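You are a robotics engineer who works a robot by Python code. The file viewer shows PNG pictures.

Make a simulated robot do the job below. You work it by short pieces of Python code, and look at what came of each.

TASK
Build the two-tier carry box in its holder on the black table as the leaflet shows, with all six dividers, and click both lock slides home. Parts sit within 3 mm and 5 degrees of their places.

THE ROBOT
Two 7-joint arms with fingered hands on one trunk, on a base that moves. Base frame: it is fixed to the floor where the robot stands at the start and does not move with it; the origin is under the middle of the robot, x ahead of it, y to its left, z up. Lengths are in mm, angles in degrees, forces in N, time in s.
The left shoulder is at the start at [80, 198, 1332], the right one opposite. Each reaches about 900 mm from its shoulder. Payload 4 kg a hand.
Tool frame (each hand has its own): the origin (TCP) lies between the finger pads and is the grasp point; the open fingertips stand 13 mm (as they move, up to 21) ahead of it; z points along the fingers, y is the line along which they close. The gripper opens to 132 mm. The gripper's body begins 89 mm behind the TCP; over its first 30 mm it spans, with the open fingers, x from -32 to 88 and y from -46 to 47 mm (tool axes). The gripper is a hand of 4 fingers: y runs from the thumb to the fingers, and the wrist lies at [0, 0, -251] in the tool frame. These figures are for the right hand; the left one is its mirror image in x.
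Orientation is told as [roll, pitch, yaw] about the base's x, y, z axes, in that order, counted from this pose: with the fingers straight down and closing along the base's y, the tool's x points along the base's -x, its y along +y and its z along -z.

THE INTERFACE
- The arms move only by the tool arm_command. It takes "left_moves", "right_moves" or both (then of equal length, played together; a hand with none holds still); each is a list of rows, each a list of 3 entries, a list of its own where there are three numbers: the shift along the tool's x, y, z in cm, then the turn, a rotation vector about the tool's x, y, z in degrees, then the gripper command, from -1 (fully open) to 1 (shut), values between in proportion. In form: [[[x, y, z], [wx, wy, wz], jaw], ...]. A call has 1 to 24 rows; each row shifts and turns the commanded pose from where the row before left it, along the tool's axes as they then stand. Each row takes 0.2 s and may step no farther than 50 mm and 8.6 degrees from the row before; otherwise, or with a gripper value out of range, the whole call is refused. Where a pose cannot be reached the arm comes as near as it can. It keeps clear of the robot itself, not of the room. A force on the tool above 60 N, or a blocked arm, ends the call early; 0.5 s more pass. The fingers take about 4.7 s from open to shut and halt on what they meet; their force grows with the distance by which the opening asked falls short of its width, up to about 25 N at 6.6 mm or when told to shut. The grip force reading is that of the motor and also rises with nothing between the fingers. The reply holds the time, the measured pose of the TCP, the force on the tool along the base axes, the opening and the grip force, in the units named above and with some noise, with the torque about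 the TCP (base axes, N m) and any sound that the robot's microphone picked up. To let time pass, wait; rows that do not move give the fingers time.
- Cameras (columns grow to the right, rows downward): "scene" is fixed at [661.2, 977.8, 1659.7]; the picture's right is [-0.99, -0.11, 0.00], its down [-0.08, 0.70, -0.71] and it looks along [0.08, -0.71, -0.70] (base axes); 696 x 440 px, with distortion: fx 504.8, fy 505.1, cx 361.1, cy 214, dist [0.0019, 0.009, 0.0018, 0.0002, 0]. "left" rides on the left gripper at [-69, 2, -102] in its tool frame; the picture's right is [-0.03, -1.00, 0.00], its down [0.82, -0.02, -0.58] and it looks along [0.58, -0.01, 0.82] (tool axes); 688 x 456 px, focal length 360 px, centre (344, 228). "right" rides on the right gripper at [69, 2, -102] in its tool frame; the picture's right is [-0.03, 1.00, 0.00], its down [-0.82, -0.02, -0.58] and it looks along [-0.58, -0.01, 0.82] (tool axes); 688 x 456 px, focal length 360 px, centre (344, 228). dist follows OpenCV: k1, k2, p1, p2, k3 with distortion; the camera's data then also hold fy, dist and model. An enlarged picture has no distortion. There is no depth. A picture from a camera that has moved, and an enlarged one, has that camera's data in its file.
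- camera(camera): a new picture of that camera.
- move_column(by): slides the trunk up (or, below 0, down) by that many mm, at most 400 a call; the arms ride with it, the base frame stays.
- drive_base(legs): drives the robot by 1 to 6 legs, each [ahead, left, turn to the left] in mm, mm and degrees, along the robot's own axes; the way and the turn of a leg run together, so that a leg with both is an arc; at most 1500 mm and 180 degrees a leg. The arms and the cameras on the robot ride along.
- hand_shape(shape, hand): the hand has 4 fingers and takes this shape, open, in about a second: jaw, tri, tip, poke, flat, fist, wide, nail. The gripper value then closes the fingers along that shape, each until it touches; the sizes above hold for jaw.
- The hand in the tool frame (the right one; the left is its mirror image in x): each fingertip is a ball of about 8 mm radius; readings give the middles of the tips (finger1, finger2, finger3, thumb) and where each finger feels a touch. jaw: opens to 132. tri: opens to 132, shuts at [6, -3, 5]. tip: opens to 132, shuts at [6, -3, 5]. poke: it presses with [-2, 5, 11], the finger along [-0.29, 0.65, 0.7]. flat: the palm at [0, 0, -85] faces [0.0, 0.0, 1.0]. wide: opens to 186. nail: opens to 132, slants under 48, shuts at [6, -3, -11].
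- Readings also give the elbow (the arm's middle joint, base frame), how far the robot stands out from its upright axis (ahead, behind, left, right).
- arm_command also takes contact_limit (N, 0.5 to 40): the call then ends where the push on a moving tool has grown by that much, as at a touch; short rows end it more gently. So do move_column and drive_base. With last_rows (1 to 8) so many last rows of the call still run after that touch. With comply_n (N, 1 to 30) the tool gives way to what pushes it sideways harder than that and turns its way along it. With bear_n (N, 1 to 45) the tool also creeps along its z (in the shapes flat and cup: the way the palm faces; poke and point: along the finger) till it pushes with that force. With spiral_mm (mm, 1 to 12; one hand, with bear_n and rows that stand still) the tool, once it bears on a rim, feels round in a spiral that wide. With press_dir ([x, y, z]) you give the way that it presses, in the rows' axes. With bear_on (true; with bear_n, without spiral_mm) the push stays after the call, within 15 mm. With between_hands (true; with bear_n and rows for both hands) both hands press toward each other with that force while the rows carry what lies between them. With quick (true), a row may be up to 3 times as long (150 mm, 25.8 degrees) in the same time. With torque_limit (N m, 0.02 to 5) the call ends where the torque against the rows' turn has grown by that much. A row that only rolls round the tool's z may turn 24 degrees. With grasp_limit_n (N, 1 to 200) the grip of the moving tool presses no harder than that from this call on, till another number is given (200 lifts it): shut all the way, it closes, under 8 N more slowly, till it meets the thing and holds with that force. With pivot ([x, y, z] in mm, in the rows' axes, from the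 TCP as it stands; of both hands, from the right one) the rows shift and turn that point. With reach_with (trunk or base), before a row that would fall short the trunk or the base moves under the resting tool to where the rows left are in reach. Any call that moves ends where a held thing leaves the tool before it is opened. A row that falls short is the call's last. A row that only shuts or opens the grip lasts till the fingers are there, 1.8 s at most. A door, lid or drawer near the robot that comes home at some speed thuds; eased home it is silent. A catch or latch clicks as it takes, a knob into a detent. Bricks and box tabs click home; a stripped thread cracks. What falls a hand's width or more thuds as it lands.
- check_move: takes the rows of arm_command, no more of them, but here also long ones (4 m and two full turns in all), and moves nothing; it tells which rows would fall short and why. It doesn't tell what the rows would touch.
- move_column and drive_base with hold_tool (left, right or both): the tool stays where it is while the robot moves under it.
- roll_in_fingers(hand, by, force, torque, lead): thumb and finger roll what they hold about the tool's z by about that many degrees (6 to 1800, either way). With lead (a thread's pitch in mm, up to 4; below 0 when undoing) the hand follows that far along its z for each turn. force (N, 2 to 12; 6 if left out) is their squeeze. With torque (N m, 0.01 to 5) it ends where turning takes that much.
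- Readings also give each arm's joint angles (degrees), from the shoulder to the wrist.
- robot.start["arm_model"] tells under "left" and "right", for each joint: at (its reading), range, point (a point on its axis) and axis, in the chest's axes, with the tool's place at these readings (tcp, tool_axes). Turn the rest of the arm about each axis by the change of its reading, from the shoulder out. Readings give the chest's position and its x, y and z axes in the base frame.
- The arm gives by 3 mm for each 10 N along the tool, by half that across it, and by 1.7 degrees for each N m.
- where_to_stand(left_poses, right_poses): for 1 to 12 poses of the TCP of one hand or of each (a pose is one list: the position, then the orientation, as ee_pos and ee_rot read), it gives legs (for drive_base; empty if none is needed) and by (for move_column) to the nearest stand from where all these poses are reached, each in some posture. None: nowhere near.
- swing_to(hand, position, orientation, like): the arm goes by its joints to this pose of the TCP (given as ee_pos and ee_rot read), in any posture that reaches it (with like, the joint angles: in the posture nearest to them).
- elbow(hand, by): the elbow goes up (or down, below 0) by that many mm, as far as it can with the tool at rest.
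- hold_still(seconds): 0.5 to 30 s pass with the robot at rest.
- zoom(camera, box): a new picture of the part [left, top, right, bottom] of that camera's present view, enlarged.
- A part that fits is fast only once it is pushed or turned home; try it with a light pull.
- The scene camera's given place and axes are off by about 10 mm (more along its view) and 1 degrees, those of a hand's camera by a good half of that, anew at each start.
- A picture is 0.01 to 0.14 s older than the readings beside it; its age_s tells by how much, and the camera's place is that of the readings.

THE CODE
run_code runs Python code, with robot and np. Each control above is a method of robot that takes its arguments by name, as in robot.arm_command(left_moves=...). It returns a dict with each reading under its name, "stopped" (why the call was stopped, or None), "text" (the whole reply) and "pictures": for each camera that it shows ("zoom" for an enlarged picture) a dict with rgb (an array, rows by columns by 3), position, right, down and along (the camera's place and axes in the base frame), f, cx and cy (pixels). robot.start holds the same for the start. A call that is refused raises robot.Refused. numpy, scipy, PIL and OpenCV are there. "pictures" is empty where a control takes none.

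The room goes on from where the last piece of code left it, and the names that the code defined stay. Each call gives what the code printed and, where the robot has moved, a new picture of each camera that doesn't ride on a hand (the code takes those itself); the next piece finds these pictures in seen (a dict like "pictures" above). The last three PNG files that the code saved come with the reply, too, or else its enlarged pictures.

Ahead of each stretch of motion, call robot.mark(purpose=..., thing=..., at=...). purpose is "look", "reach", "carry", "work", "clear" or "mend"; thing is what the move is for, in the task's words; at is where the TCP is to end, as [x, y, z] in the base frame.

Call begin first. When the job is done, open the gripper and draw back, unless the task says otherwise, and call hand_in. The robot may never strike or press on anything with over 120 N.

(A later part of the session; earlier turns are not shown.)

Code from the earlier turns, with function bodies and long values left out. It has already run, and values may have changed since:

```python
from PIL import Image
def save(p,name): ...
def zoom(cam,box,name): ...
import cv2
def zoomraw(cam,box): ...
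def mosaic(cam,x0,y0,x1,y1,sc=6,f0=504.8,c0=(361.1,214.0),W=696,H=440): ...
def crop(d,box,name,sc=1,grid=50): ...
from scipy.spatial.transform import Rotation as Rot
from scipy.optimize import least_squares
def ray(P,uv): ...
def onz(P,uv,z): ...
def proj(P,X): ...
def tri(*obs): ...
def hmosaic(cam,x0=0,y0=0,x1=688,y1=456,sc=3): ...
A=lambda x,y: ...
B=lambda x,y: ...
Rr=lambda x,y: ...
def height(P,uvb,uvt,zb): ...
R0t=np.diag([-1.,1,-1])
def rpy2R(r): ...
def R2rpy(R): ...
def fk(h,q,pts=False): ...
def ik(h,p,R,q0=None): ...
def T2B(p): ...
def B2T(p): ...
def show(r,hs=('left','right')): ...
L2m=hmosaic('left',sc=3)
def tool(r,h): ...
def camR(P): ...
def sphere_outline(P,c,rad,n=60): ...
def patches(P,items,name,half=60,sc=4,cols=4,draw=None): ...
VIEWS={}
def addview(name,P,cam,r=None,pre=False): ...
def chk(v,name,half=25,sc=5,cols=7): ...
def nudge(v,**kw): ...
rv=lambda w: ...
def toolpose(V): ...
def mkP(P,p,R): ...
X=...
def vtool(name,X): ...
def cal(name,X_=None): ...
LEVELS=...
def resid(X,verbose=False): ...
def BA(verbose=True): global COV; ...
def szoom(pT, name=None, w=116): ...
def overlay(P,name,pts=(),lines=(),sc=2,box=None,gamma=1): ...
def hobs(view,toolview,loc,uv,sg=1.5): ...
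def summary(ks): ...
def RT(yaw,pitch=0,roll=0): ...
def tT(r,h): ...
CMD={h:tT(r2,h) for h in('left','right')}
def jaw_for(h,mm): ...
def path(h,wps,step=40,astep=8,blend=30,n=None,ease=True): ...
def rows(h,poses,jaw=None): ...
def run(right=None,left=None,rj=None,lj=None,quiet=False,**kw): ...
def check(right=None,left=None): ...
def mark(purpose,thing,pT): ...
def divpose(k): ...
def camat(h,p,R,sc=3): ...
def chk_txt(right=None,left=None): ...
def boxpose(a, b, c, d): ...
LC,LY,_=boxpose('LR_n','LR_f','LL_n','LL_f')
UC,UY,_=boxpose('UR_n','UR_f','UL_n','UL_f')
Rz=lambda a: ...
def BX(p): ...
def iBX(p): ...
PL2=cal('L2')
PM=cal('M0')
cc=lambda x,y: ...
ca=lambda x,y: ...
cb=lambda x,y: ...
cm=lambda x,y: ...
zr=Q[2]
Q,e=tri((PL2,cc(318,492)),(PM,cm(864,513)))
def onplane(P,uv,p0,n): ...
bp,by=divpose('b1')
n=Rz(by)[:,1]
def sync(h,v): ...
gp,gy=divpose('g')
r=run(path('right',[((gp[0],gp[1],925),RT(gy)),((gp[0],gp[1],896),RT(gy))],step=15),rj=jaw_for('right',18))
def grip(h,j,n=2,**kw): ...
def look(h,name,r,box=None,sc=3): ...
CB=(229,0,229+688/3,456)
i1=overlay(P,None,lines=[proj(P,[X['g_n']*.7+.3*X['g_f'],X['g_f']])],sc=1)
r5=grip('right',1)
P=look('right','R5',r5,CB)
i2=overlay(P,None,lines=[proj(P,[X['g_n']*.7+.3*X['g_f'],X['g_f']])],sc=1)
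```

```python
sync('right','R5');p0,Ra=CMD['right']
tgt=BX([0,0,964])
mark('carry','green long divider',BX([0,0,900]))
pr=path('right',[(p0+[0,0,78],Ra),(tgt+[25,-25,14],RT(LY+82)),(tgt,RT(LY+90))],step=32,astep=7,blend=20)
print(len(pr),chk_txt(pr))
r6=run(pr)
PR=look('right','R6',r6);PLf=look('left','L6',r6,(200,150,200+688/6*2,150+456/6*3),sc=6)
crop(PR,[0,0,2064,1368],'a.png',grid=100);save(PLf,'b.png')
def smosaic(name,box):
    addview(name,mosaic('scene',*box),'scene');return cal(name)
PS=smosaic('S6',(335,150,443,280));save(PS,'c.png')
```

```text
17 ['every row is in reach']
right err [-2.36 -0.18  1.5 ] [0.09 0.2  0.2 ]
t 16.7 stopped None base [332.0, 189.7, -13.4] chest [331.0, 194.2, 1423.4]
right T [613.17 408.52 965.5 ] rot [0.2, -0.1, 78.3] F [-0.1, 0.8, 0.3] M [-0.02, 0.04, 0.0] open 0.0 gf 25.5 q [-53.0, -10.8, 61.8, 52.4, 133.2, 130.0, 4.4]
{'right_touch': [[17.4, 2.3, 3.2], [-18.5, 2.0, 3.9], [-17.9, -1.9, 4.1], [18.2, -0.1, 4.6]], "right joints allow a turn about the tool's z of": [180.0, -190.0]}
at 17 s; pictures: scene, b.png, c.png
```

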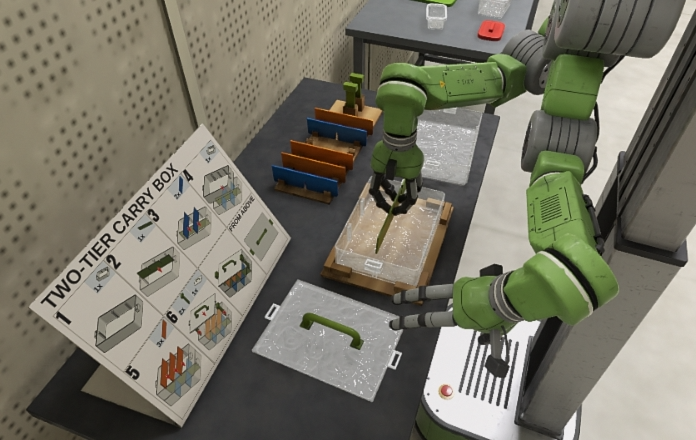

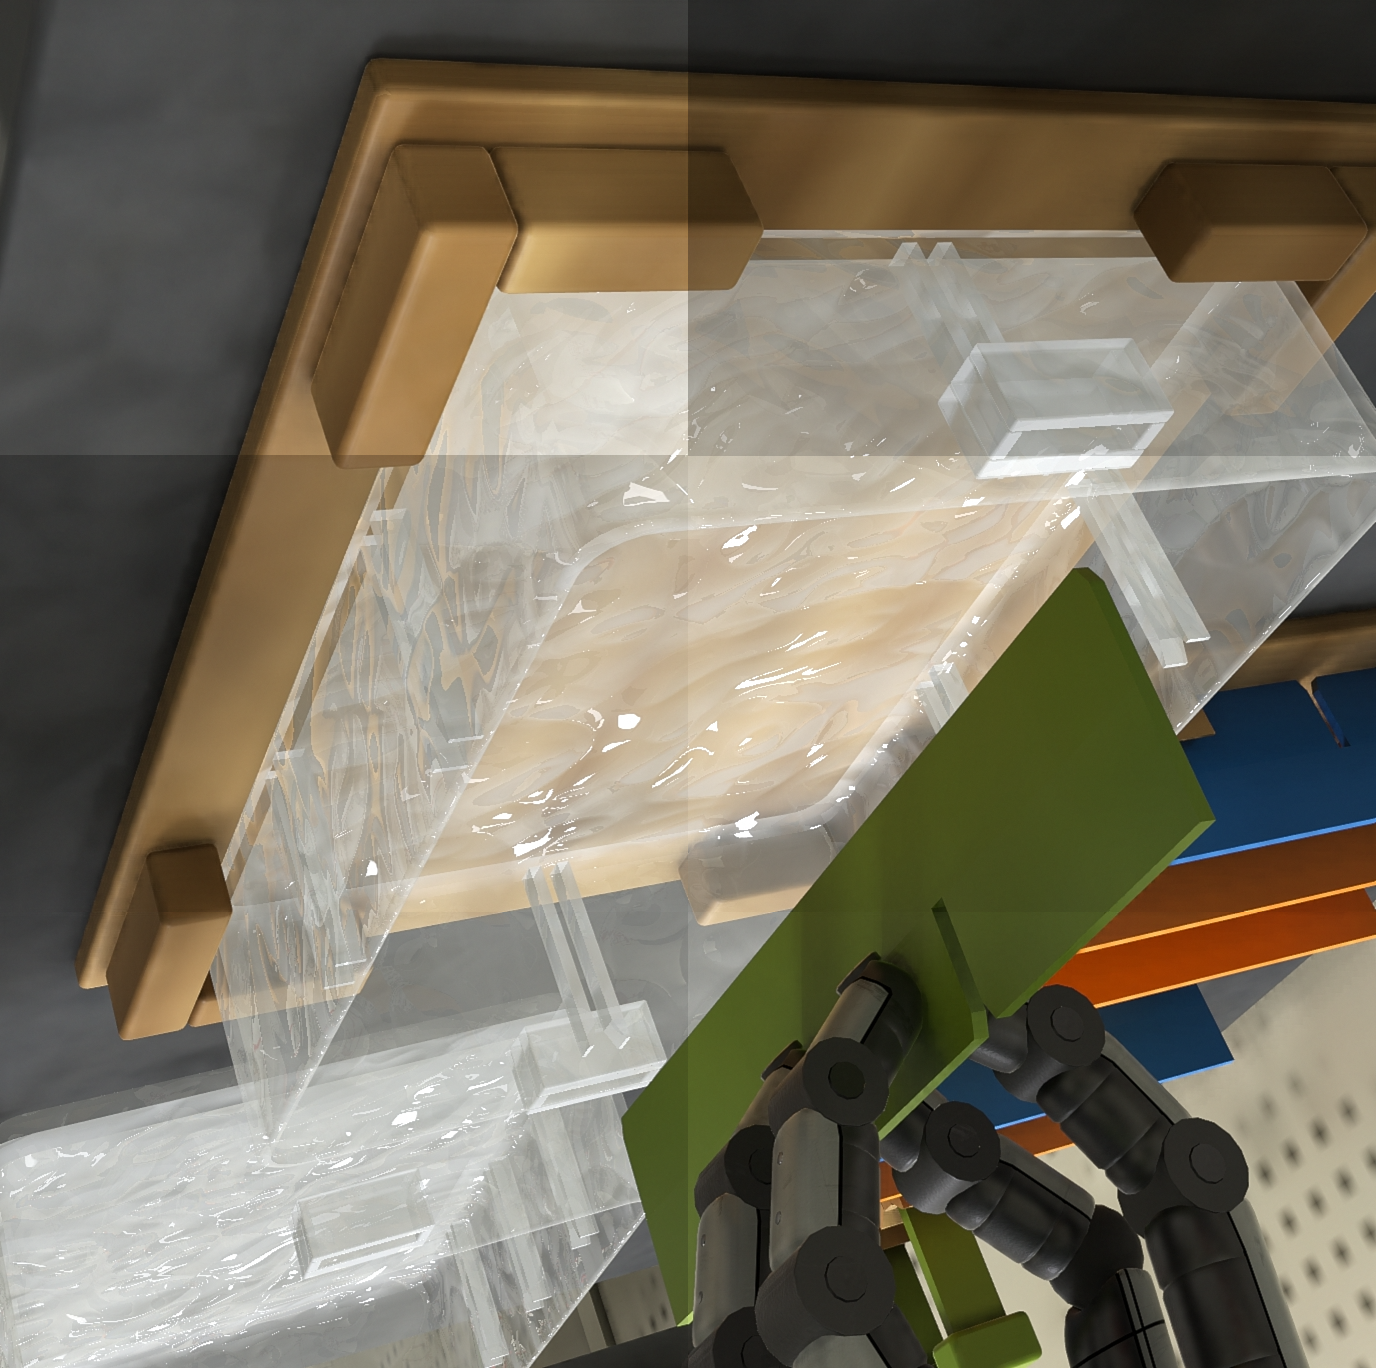

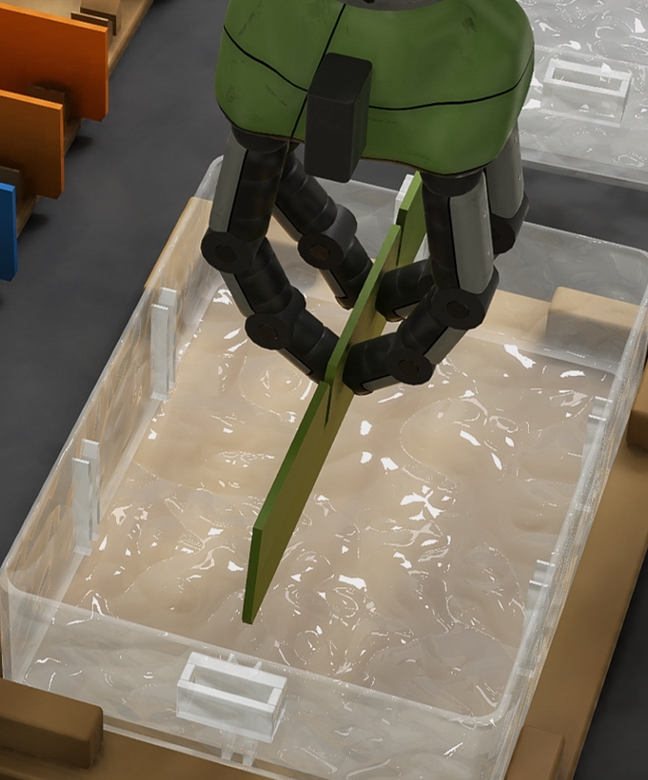

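View /workdir/runs/start0/a.png

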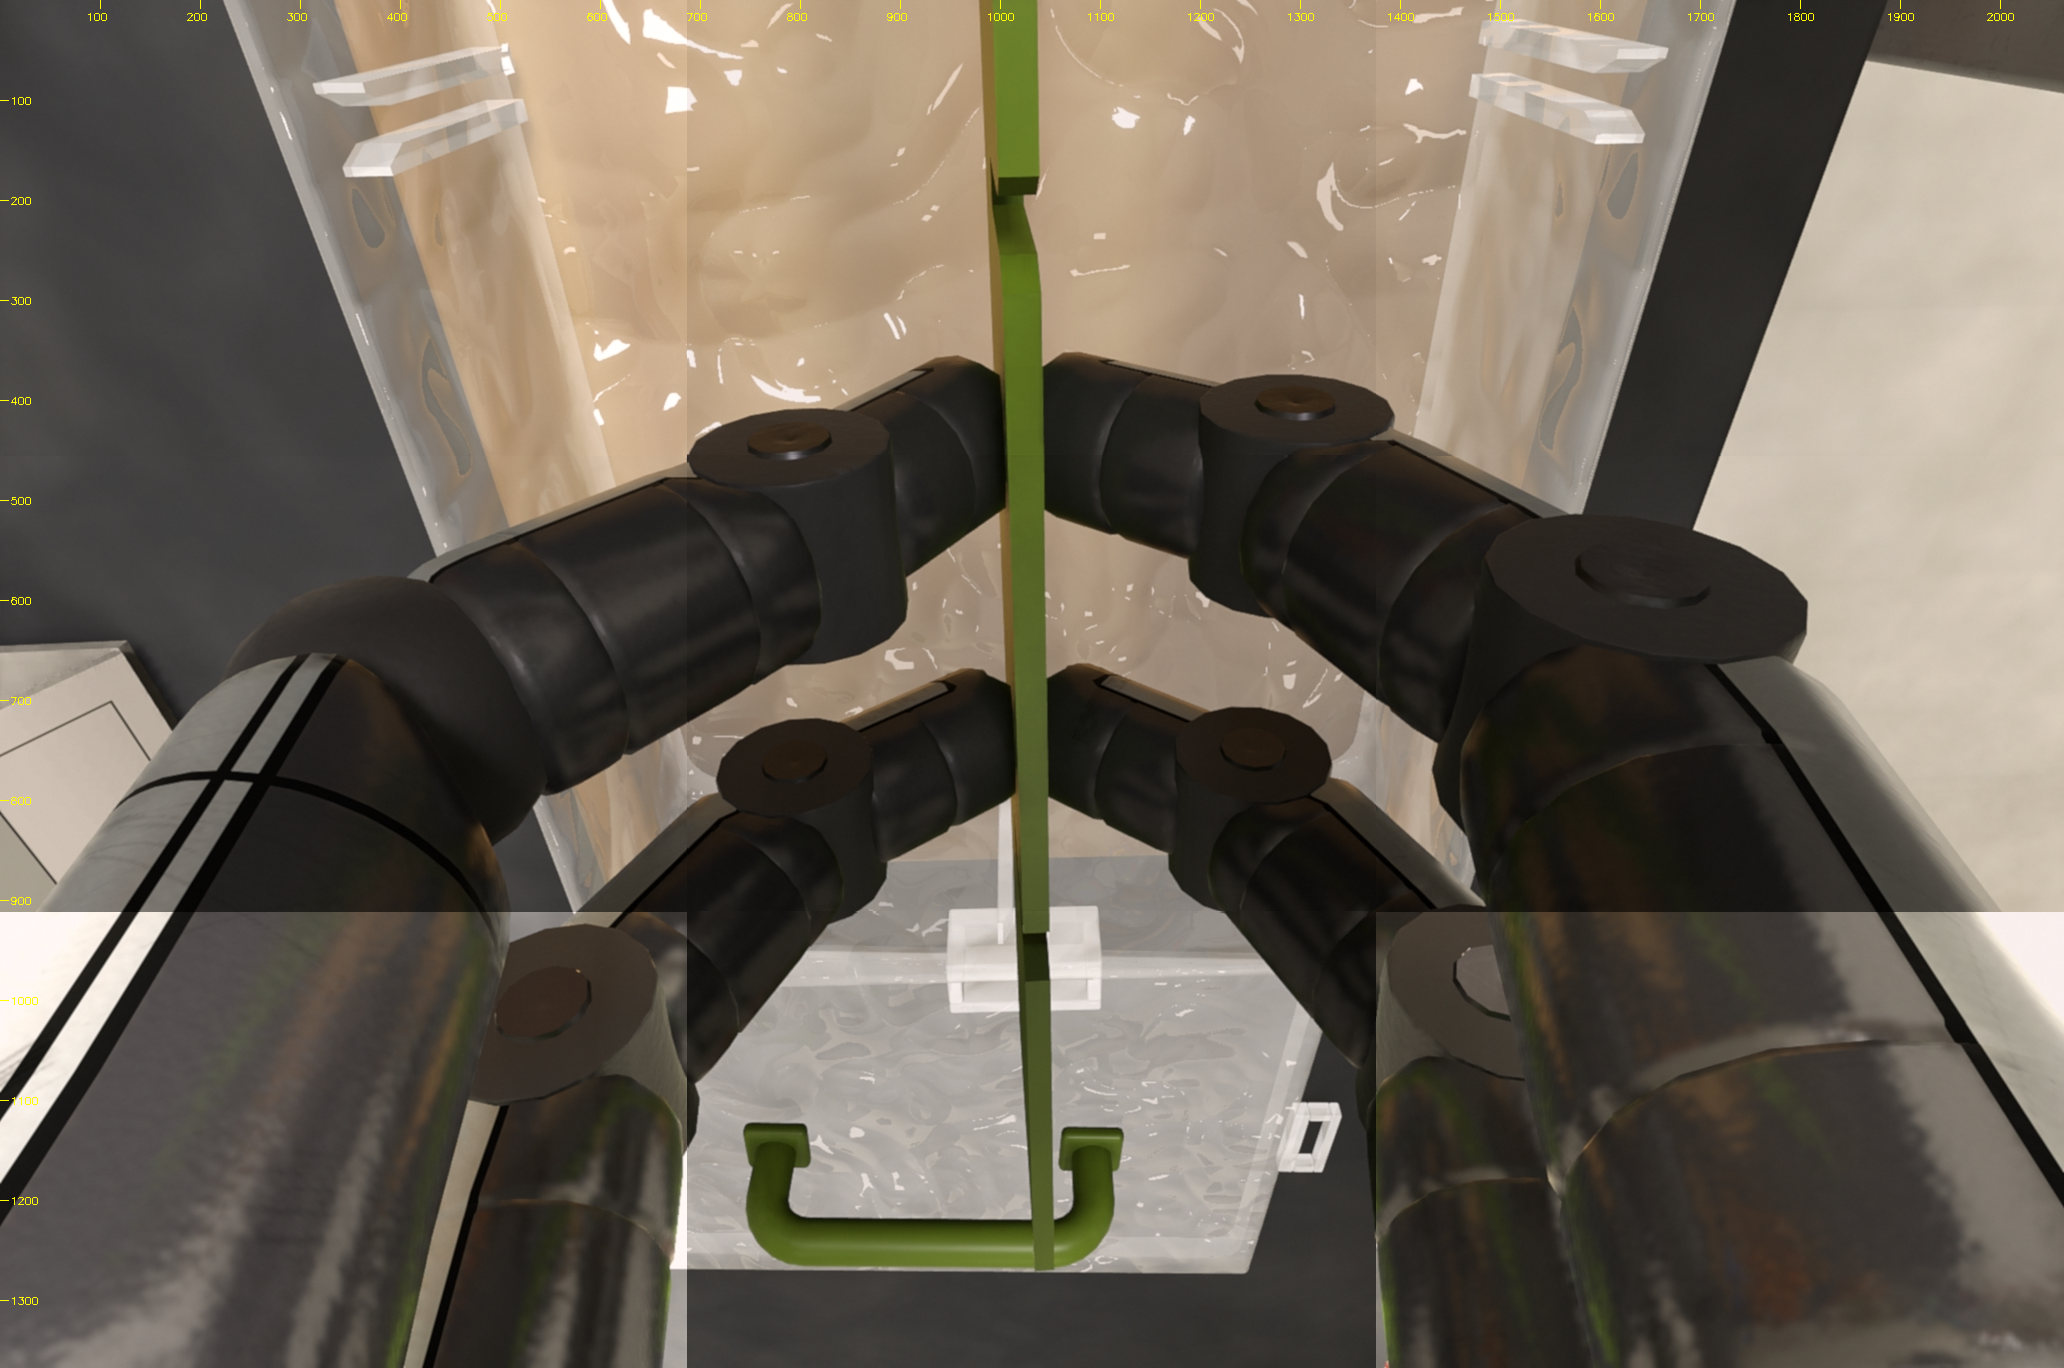

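```python
VIEWS['R6']['obs'].update({'LL_f':(950,1011.5),'LL_n':(1101.5,1008),'dN_l':(1327,1171),'dN_r':(1341,1114),'rbN1':(1666,53),'rbN2':(1644,138),'rbF1':(314,88),'rbF2':(344,172)})
VIEWS['L6']['obs'].update({'LL_f':(1174,411),'LL_n':(1015,421),'LR_n':(528,1114),'b2_f':(1233,1059),'rbF2':(1209,638),'rbF1':(1187,662)})
VIEWS['L2']['obs'].update({'rbN2':cb(206,587),'rbN1':cb(352,588)})
VIEWS['S6']['obs'].update({'rbF1':(82,439),'rbF2':(73,457)})
Image.fromarray(np.vstack([chk('R6',None,cols=8),chk('L6',None,cols=8),chk('S6',None,cols=8)])).save('a.png')
for v in('R6','L6'):
    P=cal(v);print({k:(proj(P,X[k])-uv).round(1) for k,uv in VIEWS[v]['obs'].items() if k in X})
def plateV(L,H=46.,t=3.,cx=2.,cz=5.):
    o=[(-L/2,0),(L/2,0),(L/2,-H+cz),(L/2-cx,-H),(-L/2+cx,-H),(-L/2,-H+cz)]
    return np.array([[x,y,z] for y in(-t/2,t/2) for x,z in o])
from scipy.spatial import ConvexHull
from scipy.ndimage import map_coordinates
def colmask(im,col):
    hsv=cv2.cvtColor(cv2.GaussianBlur(im,(0,0),.7),cv2.COLOR_RGB2HSV).astype(int);h,s,v=hsv[...,0],hsv[...,1],hsv[...,2]
    return {'g':(h>28)&(h<50)&(s>130)&(v>28),'b':(h>92)&(h<118)&(s>110)&(v>28),'o':(h>3)&(h<20)&(s>185)&(v>50)}[col]
def edgepts(P,Vw,col,w):
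    uv=proj(P,Vw);hv=ConvexHull(uv).vertices;im=cv2.GaussianBlur(P['rgb'].astype(np.float32),(0,0),.7);m=colmask(P['rgb'],col).astype(np.float32);c=uv.mean(0);out=[]
    H,W=m.shape;ts=np.arange(-w-5,w+5.01,.5)
    for i,j in zip(hv,np.roll(hv,-1)):
        d=uv[j]-uv[i];L=np.linalg.norm(d)
        if L<5: continue
        d/=L;n=np.array([d[1],-d[0]]);n*=np.sign(n@(uv[i]-c))
        for s in (np.linspace(5,L-5,int(min(L/6,40))) if L>20 else [L/2]):
            q=uv[i]+d*s;Q=q+ts[:,None]*n
            if Q.min()<0 or Q[:,0].max()>W-1 or Q[:,1].max()>H-1: continue
            mm=map_coordinates(m,Q.T[::-1],order=1);C=np.stack([map_coordinates(im[...,k],Q.T[::-1],order=1) for k in range(3)],1)
            g=np.linalg.norm(np.gradient(C,axis=0),axis=1)
            ks=[k for k in range(10,len(ts)-10) if mm[k-6]>.5 and mm[k+6:k+11].max()<.5 and g[k]>=g[k-1] and g[k]>=g[k+1] and C[k+8].max()>62]
            if not ks: continue
            k=max(ks,key=lambda k:g[k]);off=.5*(g[k-1]-g[k+1])/(g[k-1]-2*g[k]+g[k+1]-1e-9)
            out.append((i,j,q+(ts[k]+.5*off)*n))
    return out
def fitobj(Ps,parts,p,R,col,ws=(22,10,4,3),prior=(5,5)):
    if not isinstance(parts,list): parts=[parts]
    x=np.zeros(6)
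    W=lambda x,Vm:Vm@(rv(x[3:])@R).T+p+x[:3]
    for w in ws:
        E=[(P,Vm,edgepts(P,W(x,Vm),col,w)) for P in Ps for Vm in parts]
        E=[(P,Vm,np.array([a[0] for a in e]),np.array([a[1] for a in e]),np.array([a[2] for a in e])) for P,Vm,e in E if e]
        def f(x):
            o=[x[:3]/prior[0],x[3:]/prior[1]]
            for P,Vm,I,J,Q in E:
                uv=proj(P,W(x,Vm));d=uv[J]-uv[I];d/=np.linalg.norm(d,axis=1)[:,None];e=Q-uv[I];o.append(d[:,0]*e[:,1]-d[:,1]*e[:,0])
            return np.concatenate(o)
        s=least_squares(f,x,loss='cauchy',f_scale=max(w/4,1));x=s.x
    print('n',[len(e[2]) for e in E],'med res %.2f'%np.median(np.abs(s.fun)),'dx',x)
    return p+x[:3],rv(x[3:])@R
def showfit(Ps,parts,p,R,name,H=800,extra=()):
    if not isinstance(parts,list): parts=[parts]
    ims=[]
    for P in Ps:
        ls=[]
        for Vm in parts:
            uv=proj(P,Vm@R.T+p);hv=ConvexHull(uv).vertices;ls.append(uv[np.r_[hv,hv[0]]])
        uv=np.vstack(ls);h,w=P['rgb'].shape[:2]
        box=(max(uv[:,0].min()-70,0),max(uv[:,1].min()-70,0),min(uv[:,0].max()+70,w),min(uv[:,1].max()+70,h))
        im=overlay(P,None,lines=ls,pts=proj(P,extra) if len(extra) else (),box=box,sc=min(H/(box[3]-box[1]),900/(box[2]-box[0])))
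        o=np.zeros((H+5,im.shape[1],3),np.uint8);o[:im.shape[0]]=im[:H+5];ims.append(o)
    Image.fromarray(np.hstack(ims)).save(name)
eul=lambda R:Rot.from_matrix(R).as_euler('xyz',degrees=True)
```

```text
{'LL_f': array([-1.5, -1.5]), 'LL_n': array([-3.1, -2.2]), 'dN_l': array([-5.7, -1. ]), 'dN_r': array([-0.3,  0.5])}
{'LL_f': array([0. , 2.7]), 'LL_n': array([1.3, 2.9]), 'LR_n': array([-2.3, -0.4]), 'b2_f': array([-0.3,  0.1])}
at 17 s; pictures: a.png
```

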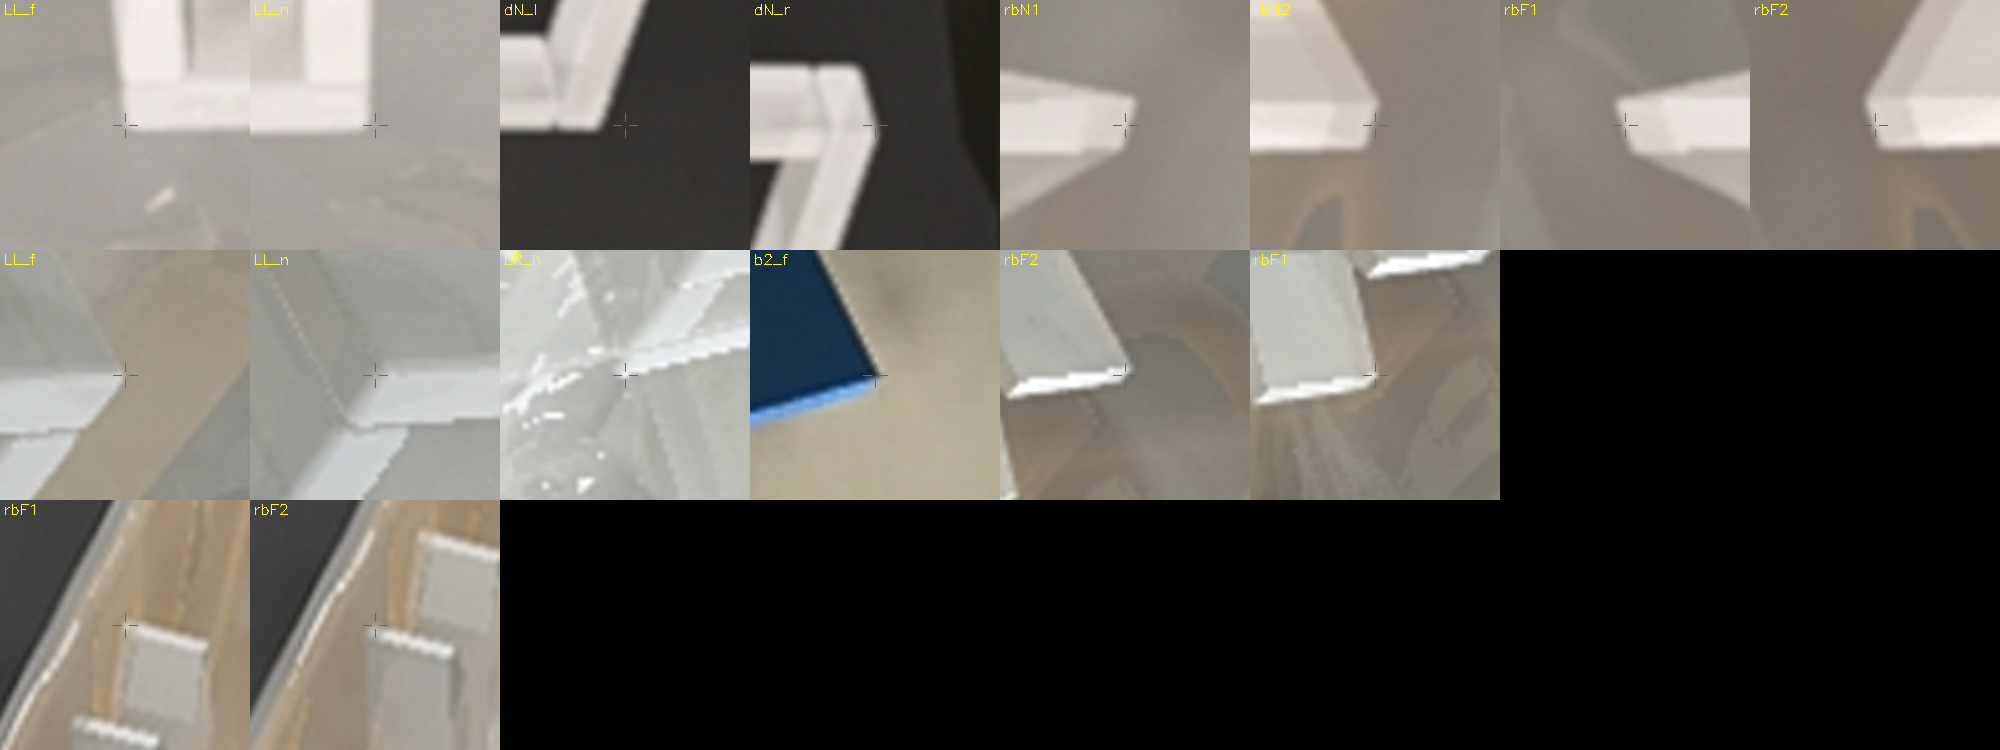

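```python
nudge('R6',LL_f=(0,1),LL_n=(-1,1),dN_l=(-5,.8),dN_r=(.6,1.4),rbN1=(.8,-.4),rbN2=(-.6,-.2));nudge('L6',LL_f=(.6,0),LL_n=(1,-.4),LR_n=(-1.6,0),b2_f=(.4,1.2),rbF2=(.8,0),rbF1=(0,.6));nudge('S6',rbF1=(1.4,.4),rbF2=(0,1))
BA(False);resid(X,True);summary(('scene','right','left','v_R6','v_L6'))
LC,LY,_=boxpose('LR_n','LR_f','LL_n','LL_f');print(LC,LY,_)
print([iBX(X[k]) for k in('rbN1','rbN2','rbF1','rbF2')])
pt,Rl=vtool('R6',X)
GV=plateV(223)
Ps=[cal(v) for v in('R6','L6','S6')]
po,Ro=fitobj(Ps,GV,pt+[0,0,9.8],Rz(LY+90),'g')
print('obj',iBX(po),eul(Rz(LY+90).T@Ro),'in tool',Rl.T@(po-pt),eul(R0t@Rl.T@Ro))
showfit(Ps,GV,po,Ro,'a.png')
```

```text
M0 rms 4.15 {'tab_nr': array([-7.6, -8. ]), 'tab_fr': array([ 3.3, -8.2]), 'o1_f': array([5.8, 3.2]), 'o2_f': array([1.7, 3.8]), 'o2_n': array([1.8, 5.8]), 'g_f': array([2.4, 3.1]), 'g_n': array([0.7, 5.2]), 'b2_f': array([1. , 4.1]), 'b2_n': array([-0.3,  3.9]), 'UR_n': array([-2.7, -2.5]), 'UR_f': array([-2.1, -3.2]), 'UL_f': array([0.9, 5.6]), 'UL_n': array([-1.1,  5.2]), 'LR_f': array([ 6.9, -0.8]), 'LR_n': array([ 8.2, -0. ]), 'LL_f': array([ 9.7, 11.9]), 'LL_n': array([4.4, 6.9]), 'rack_nr': array([-3.8, -3.6]), 'rack_fr': array([-0.7, -3.1]), 'dN_r': array([-4.4,  1.3]), 'dF_r': array([0. , 2.4]), 'dF_l': array([-0.1,  3.2])}
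R0 rms 2.33 {'tab_nr': array([ 1.3, -5.9])}
R1 rms 1.51 {'tab_nr': array([ 1.2, -2.1]), 'tab_fr': array([4.7, 2. ]), 'rack_fr': array([ 1.9, -2.4])}
R2 rms 15.33 {'b2_n': array([-2.1, -0.3]), 'b2_f': array([ 0.8, -2.1]), 'g_n': array([-3. ,  0.5]), 'o2_n': array([-3. ,  1.3]), 'o2_f': array([-1.4,  2.1]), 'o1_f': array([-8.2,  0.9]), 'UR_f': array([-3.1, -1.3]), 'LR_n': array([5.6, 0.7]), 'LR_f': array([4.4, 4.2]), 'rack_nr': array([-1. , -3.2]), 'pin0': array([37.5, 36. ]), 'pin1': array([ 4.9, 43.5]), 'pin2': array([  9. , -14.1]), 'pin3': array([ 31.2, -57.6])}
L2 rms 14.07 {'LL_f': array([-2.5,  5.5]), 'LL_n': array([-2.3, -0.4]), 'LR_f': array([-2.1, -3.5]), 'LR_n': array([ 3.4, -1.1]), 'pin0': array([ 20.9, -45.2]), 'pin1': array([ 2.8, -2.2]), 'pin2': array([ 4.8, 33.7]), 'pin3': array([4.6, 0.5]), 'rbN2': array([-1. , -3.6]), 'rbN1': array([13.7, -4.1])}
R3 rms 5.62 {'b2_f': array([ -5.8, -10.6]), 'o1_f': array([4.5, 4.5])}
L3 rms 2.56 {'b1_f': array([1.9, 3.4]), 'o1_f': array([-1.,  3.]), 'o2_f': array([2.5, 2.9]), 'o2_n': array([ 0.2, -2.5]), 'g_f': array([1.7, 3.6]), 'g_n': array([-0.8, -3.5]), 'b2_n': array([ 0.7, -2. ]), 'LL_f': array([-1.9, -2. ]), 'LL_n': array([ 0.8, -2.6]), 'LR_f': array([-3.1,  3.7]), 'LR_n': array([-5.5,  2.3]), 'tab_nr': array([ 6.2, -4.5]), 'UR_n': array([ 1.3, -4. ]), 'dF_r': array([0.7, 3.1]), 'dF_l': array([0.6, 3.8])}
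R6 rms 11.23 {'LL_f': array([  4.4, -21. ]), 'LL_n': array([ 17.9, -19. ]), 'rbN1': array([2. , 9.9]), 'rbN2': array([2.6, 0.2]), 'rbF1': array([-10.4,  15. ]), 'rbF2': array([-12.2,  16.5])}
L6 rms 21.81 {'LL_f': array([18. ,  6.2]), 'LL_n': array([20.6,  4.6]), 'LR_n': array([8.3, 1.2]), 'b2_f': array([29.1, 13. ]), 'rbF2': array([-42.6, -12.6]), 'rbF1': array([-41.2, -11.7])}
S6 rms 23.44 {'rbF1': array([-16.5, -30. ]), 'rbF2': array([-15.6, -28. ])}
scene [  0.76 -29.86  31.2   -1.82  -0.73  -2.58] [1.39 1.27 1.64 0.06 0.07 0.06]
right [-4.55  9.15 27.1   0.81  2.09 -2.23] [0.21 0.47 0.64 0.06 0.06 0.06]
left [-0.53 10.   30.09  3.46 -0.59 -1.58] [0.24 0.46 0.62 0.06 0.08 0.07]
v_R6 [ 5.63  6.97 -7.89  0.07 -0.77  1.91] [0.33 0.35 0.31 0.05 0.05 0.05]
v_L6 [ 0.79 -1.6  -0.4  -0.4   0.8  -0.62] [0.33 0.32 0.32 0.05 0.05 0.04]
[615.68 394.89 916.07] 2.55001576350584 253.57579545278574
[array([-2.33e+09,  2.68e+08, -4.55e+09]), array([-4811.37,  1039.66, -8339.78]), array([103.44,  -3.01, 880.53]), array([103.02,   7.44, 880.63])]
n [10, 47, 20] med res 0.23 dx [-1.84  1.95  4.78  1.42  1.35  0.79]
obj [  2.77  23.05 971.56] [ 1.27 -1.49  0.77] in tool [ -2.1    1.56 -14.59] [ 1.88 -1.34 -0.2 ]
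at 17 s; pictures: a.png
```

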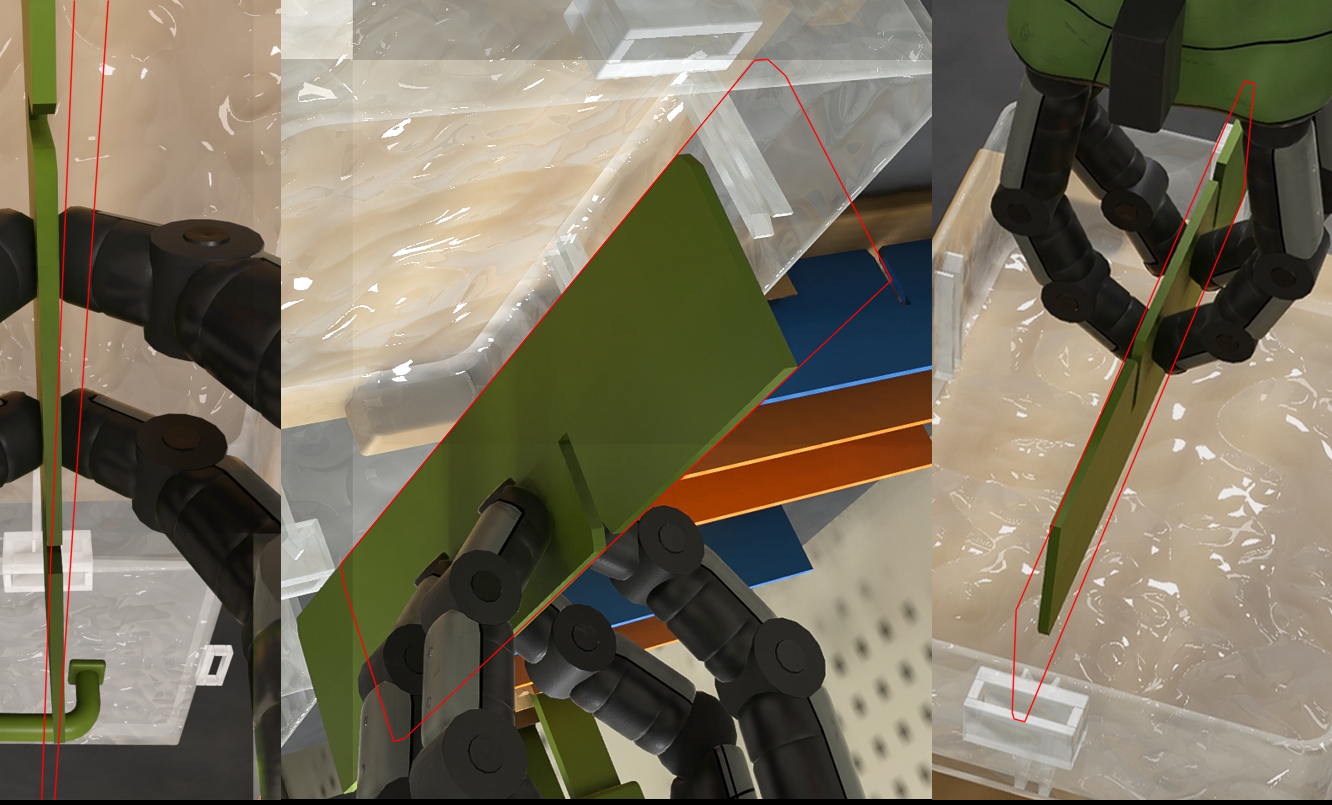

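```python
for v in('L6','S6'):
    o=VIEWS[v]['obs'];o['rbF3']=o.pop('rbF1');o['rbF4']=o.pop('rbF2')
VIEWS['L2']['obs'].update({'rbN1':cb(1605,593),'rbN2':cb(1457,592)})
VIEWS['M0']['obs'].update({'rbF1':cm(179,421),'rbF2':cm(156,462)})
LC=np.array([615.53,408.69,913.84]);LY=1.403
for k,p in(('rbN1',(-82.7,-44.7)),('rbN2',(-82.7,-35.3)),('rbF1',(82.7,-44.7)),('rbF2',(82.7,-35.3)),('rbF3',(82.7,35.3)),('rbF4',(82.7,44.7))): X[k]=BX([*p,909.5])
BA(False);resid(X,True);summary(('scene','right','left','v_R6','v_L6'))
LC,LY,_=boxpose('LR_n','LR_f','LL_n','LL_f');print(LC,LY,_)
print([iBX(X[k]) for k in('rbN1','rbN2','rbF1','rbF2','rbF3','rbF4')])
pt,Rl=vtool('R6',X)
Ps=[cal(v) for v in('R6','L6','S6')]
po,Ro=fitobj(Ps,GV,pt+[0,0,9.8],Rz(LY+90),'g')
print('obj',iBX(po),eul(Rz(LY+90).T@Ro),'in tool',Rl.T@(po-pt),eul(R0t@Rl.T@Ro))
showfit(Ps,GV,po,Ro,'a.png')
```

```text
M0 rms 0.42 {}
R0 rms 0.52 {}
R1 rms 0.57 {}
R2 rms 1.48 {'pin0': array([0.2, 3.1]), 'pin1': array([ 1.9, -3.5]), 'pin2': array([-5.8, -1.5]), 'pin3': array([3.6, 2.6])}
L2 rms 1.99 {'pin1': array([-1.4, -3.2]), 'pin2': array([ 3.8, -5.2]), 'pin3': array([-3.7,  3.3])}
R3 rms 0.11 {}
L3 rms 0.46 {}
R6 rms 0.16 {}
L6 rms 0.27 {}
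S6 rms 0.31 {}
scene [-4.45 -3.48 -1.91 -0.89 -0.58 -1.18] [1.47 1.37 1.73 0.06 0.07 0.06]
right [0.68 4.14 9.67 0.08 0.41 0.33] [0.3  0.51 0.67 0.07 0.1  0.07]
left [-0.8   0.1  12.99 -0.18 -0.24 -0.22] [0.31 0.53 0.65 0.09 0.1  0.07]
v_R6 [ 0.09 -0.07 -0.2  -0.   -0.   -0.  ] [0.34 0.37 0.31 0.06 0.06 0.05]
v_L6 [ 0.07 -0.26  0.2   0.03  0.   -0.01] [0.33 0.32 0.32 0.05 0.05 0.05]
[615.32 409.   913.98] 1.4192059093059584 257.5311341212251
[array([-84.21, -44.89, 907.47]), array([-84.18, -35.37, 907.52]), array([ 83.19, -45.19, 908.66]), array([ 83.12, -35.7 , 908.86]), array([ 82.74,  35.78, 909.62]), array([ 82.95,  44.92, 909.6 ])]
n [46, 125, 41] med res 0.19 dx [-1.75 -0.36 -0.31  0.8  -2.86 -0.21]
obj [ -3.34  -0.23 974.17] [-2.88 -0.73 -0.19] in tool [ 0.29  1.78 -9.49] [-3.03 -0.62 -0.37]
at 17 s; pictures: a.png
```

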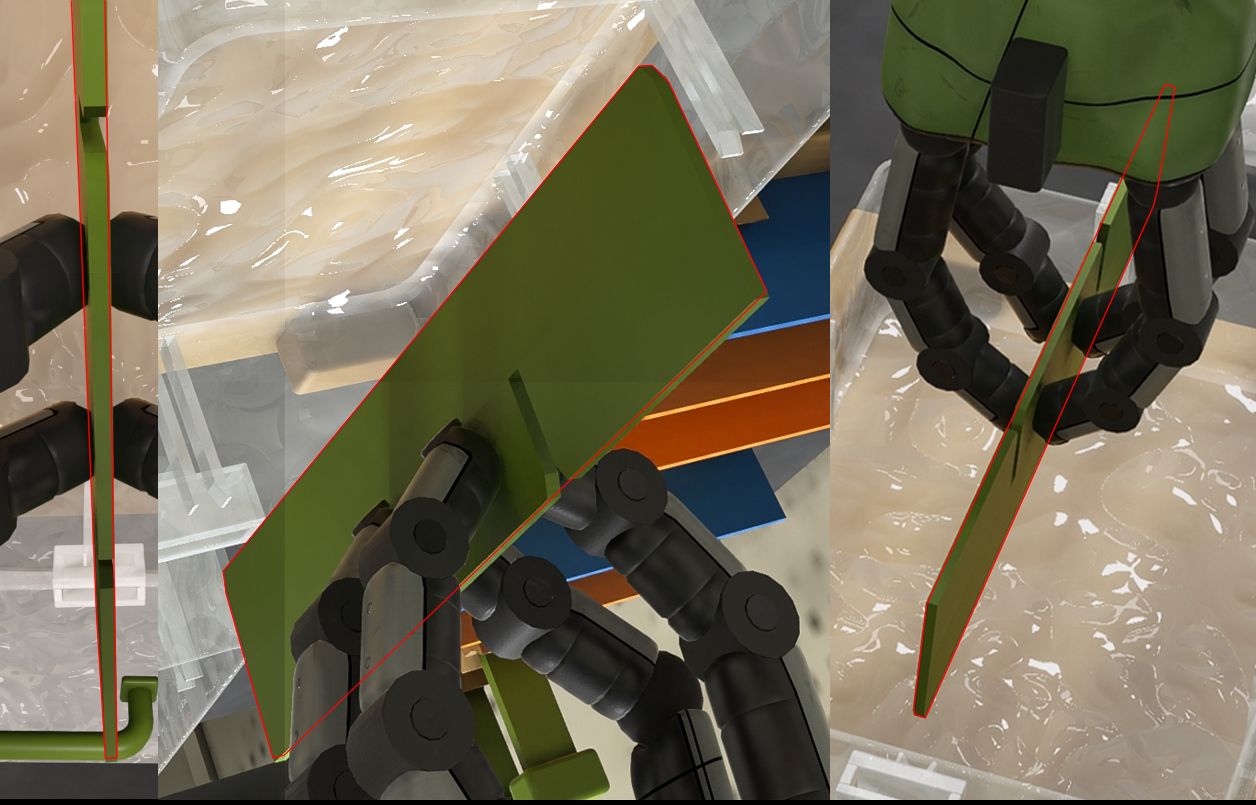

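```python
def held(view,po,Ro):
    pt,Rl=vtool(view,X);return Rl.T@(po-pt),Rl.T@Ro
def toolfor(G,po,Ro):
    R=Ro@G[1].T;return np.array(po,float)-R@G[0],R
def meas(h,r):
    return toolpose(dict(P=robot.camera(camera=h)['pictures'][h],cam=h,r=r))
def objnow(G,pose): return pose[0]+pose[1]@G[0],pose[1]@G[1]
G=held('R6',po,Ro);sync('right','R6')
r=run(path('right',[toolfor(G,BX([0,0,967]),Rz(LY+90))],n=2))
CMD['right']=meas('right',r);a,b=objnow(G,CMD['right']);print('obj',iBX(a),eul(Rz(LY+90).T@b))
r7=run(path('right',[toolfor(G,BX([0,0,964]),Rz(LY+90)),toolfor(G,BX([0,0,907]),Rz(LY+90))],step=4,blend=1,ease=False),contact_limit=5)
CMD['right']=meas('right',r7);a,b=objnow(G,CMD['right']);print('obj',iBX(a),eul(Rz(LY+90).T@b))
LB=(215,150,215+688/6*2,150+456/6*3);SB=(335,150,443,280)
def look3(n,r,RB=CB,LB=LB,SB=SB):
    Ps=[look('right','R%s'%n,r,RB),look('left','L%s'%n,r,LB,sc=6),smosaic('S%s'%n,SB)]
    return Ps
Ps=look3(7,r7)
showfit(Ps,GV,a,b,'a.png')
```

```text
right err [-0.44 -0.73 -1.03] [-0.19 -0.14 -0.22]
t 17.4 stopped None base [332.0, 189.7, -13.4] chest [331.5, 194.3, 1423.4]
right T [616.15 408.5  956.4 ] rot [2.9, 0.8, 78.3] F [0.4, 0.1, -0.5] M [0.01, -0.02, -0.03] open 0.0 gf 25.1 q [-51.8, -7.7, 59.9, 49.2, 134.3, 130.6, 3.2]
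{'right_touch': [[17.9, 2.4, 3.4], [-18.3, 1.5, 3.8], [-17.8, -1.4, 3.7], [18.3, 0.4, 4.5]], "right joints allow a turn about the tool's z of": [180.0, -190.0]}
obj [  0.41  -0.42 965.43] [-0.2   0.21 -0.2 ]
right err [-1.13  0.03  0.27] [ 0.21 -0.13  0.38]
t 20.7 stopped None base [332.0, 189.7, -13.4] chest [331.8, 192.7, 1424.9]
right T [615.46 409.26 897.7 ] rot [2.9, 0.4, 78.9] F [-1.1, 1.0, 3.0] M [-0.06, 0.04, -0.01] open 0.0 gf 25.2 q [-51.6, -5.0, 50.7, 47.9, 142.3, 118.0, 9.9]
{'right_touch': [[18.1, 3.1, 3.9], [-18.1, 2.0, 4.1], [-17.7, -1.5, 4.0], [18.3, -1.4, 5.3]], "right joints allow a turn about the tool's z of": [170.0, -190.0]}
obj [ -0.3   -0.25 907.36] [-0.08 -0.22  0.34]
at 21 s; pictures: scene, a.png
```

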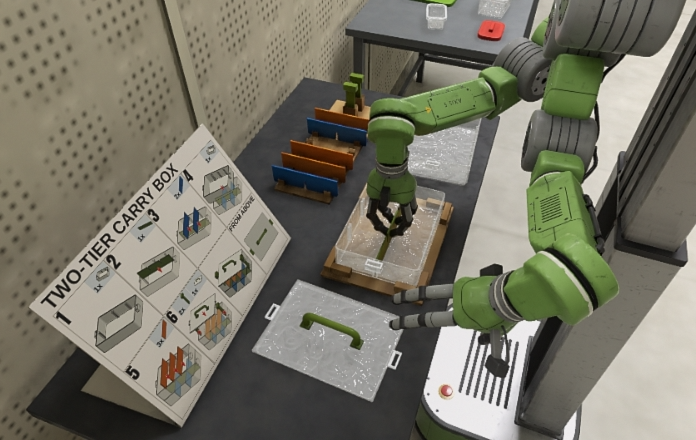

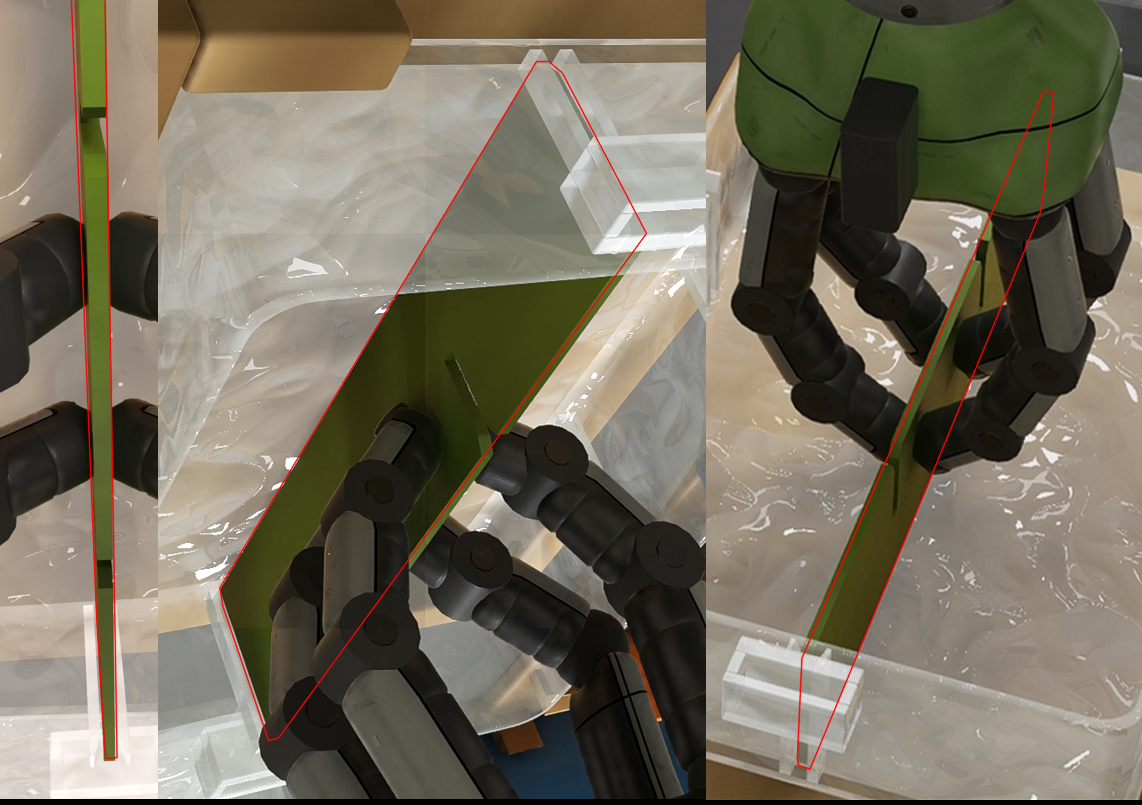

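```python
def release(h,mm,thing,n=1):
    mark('clear',thing,CMD[h][0]+[0,0,50])
    r=grip(h,jaw_for(h,mm),n=n,quiet=True);print('open',r[h+'_opening'],r[h+'_force'],r.get(h+'_touch'));return r
def reach_div(k,thing,up=955,via=()):
    gp,gy=divpose(k);g=np.array([gp[0],gp[1],896])-Rz(gy)[:,1]*1.0;R=RT(gy+.3)
    mark('reach',thing,g);p0,Ra=CMD['right']
    pr=path('right',[(np.r_[p0[:2],up],Ra),*[(v,R) for v in via],(np.r_[g[:2],max(up-10,950)] if not via else np.r_[g[:2],955],R),(np.r_[g[:2],926],R)],step=36,astep=7.5,blend=20)
    t=chk_txt(pr+[(g,R)]);assert t==['every row is in reach'],t
    r=run(pr,rj=jaw_for('right',18));assert not r['stopped']
    CMD['right']=meas('right',r)
    r=run(path('right',[(g,R)],n=3));assert not r['stopped']
    CMD['right']=meas('right',r);print('off',CMD['right'][0]-g)
    return r
r=release('right',18,'green long divider');assert r['right_opening']>12
r8=reach_div('b1','first blue divider')
P=look('right','R8',r8,CB);save(P,'a.png')
P=smosaic('S8',SB);overlay(P,'b.png',sc=2)
```

```text
open 18.5 [-0.1, -0.1, 0.0] None
right err [ 0.19 -0.39  0.8 ] [-0.1   0.1  -0.25]
t 25.6 stopped None base [332.0, 189.7, -13.4] chest [332.9, 192.9, 1425.4]
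right T [852.84 333.54 926.8 ] rot [-0.1, 0.1, -11.6] F [-0.4, 0.9, -0.5] M [0.02, -0.02, -0.04] open 18.9 gf 0.0 q [-28.2, 36.3, 18.3, 34.2, 145.6, 107.7, 82.2]
{"right joints allow a turn about the tool's z of": [90.0, -260.0]}
right err [-1.49 -0.68  0.3 ] [-0.    0.1  -0.15]
t 26.7 stopped None base [332.0, 189.7, -13.4] chest [333.0, 192.9, 1425.3]
right T [851.17 333.25 896.3 ] rot [0.0, 0.1, -11.5] F [0.3, -0.4, 1.0] M [-0.02, -0.04, -0.02] open 18.9 gf 0.0 q [-28.3, 40.2, 11.7, 31.3, 149.2, 99.9, 85.8]
{"right joints allow a turn about the tool's z of": [80.0, -260.0]}
off [-1.39 -0.77  0.39]
at 27 s; pictures: scene, a.png, b.png
```

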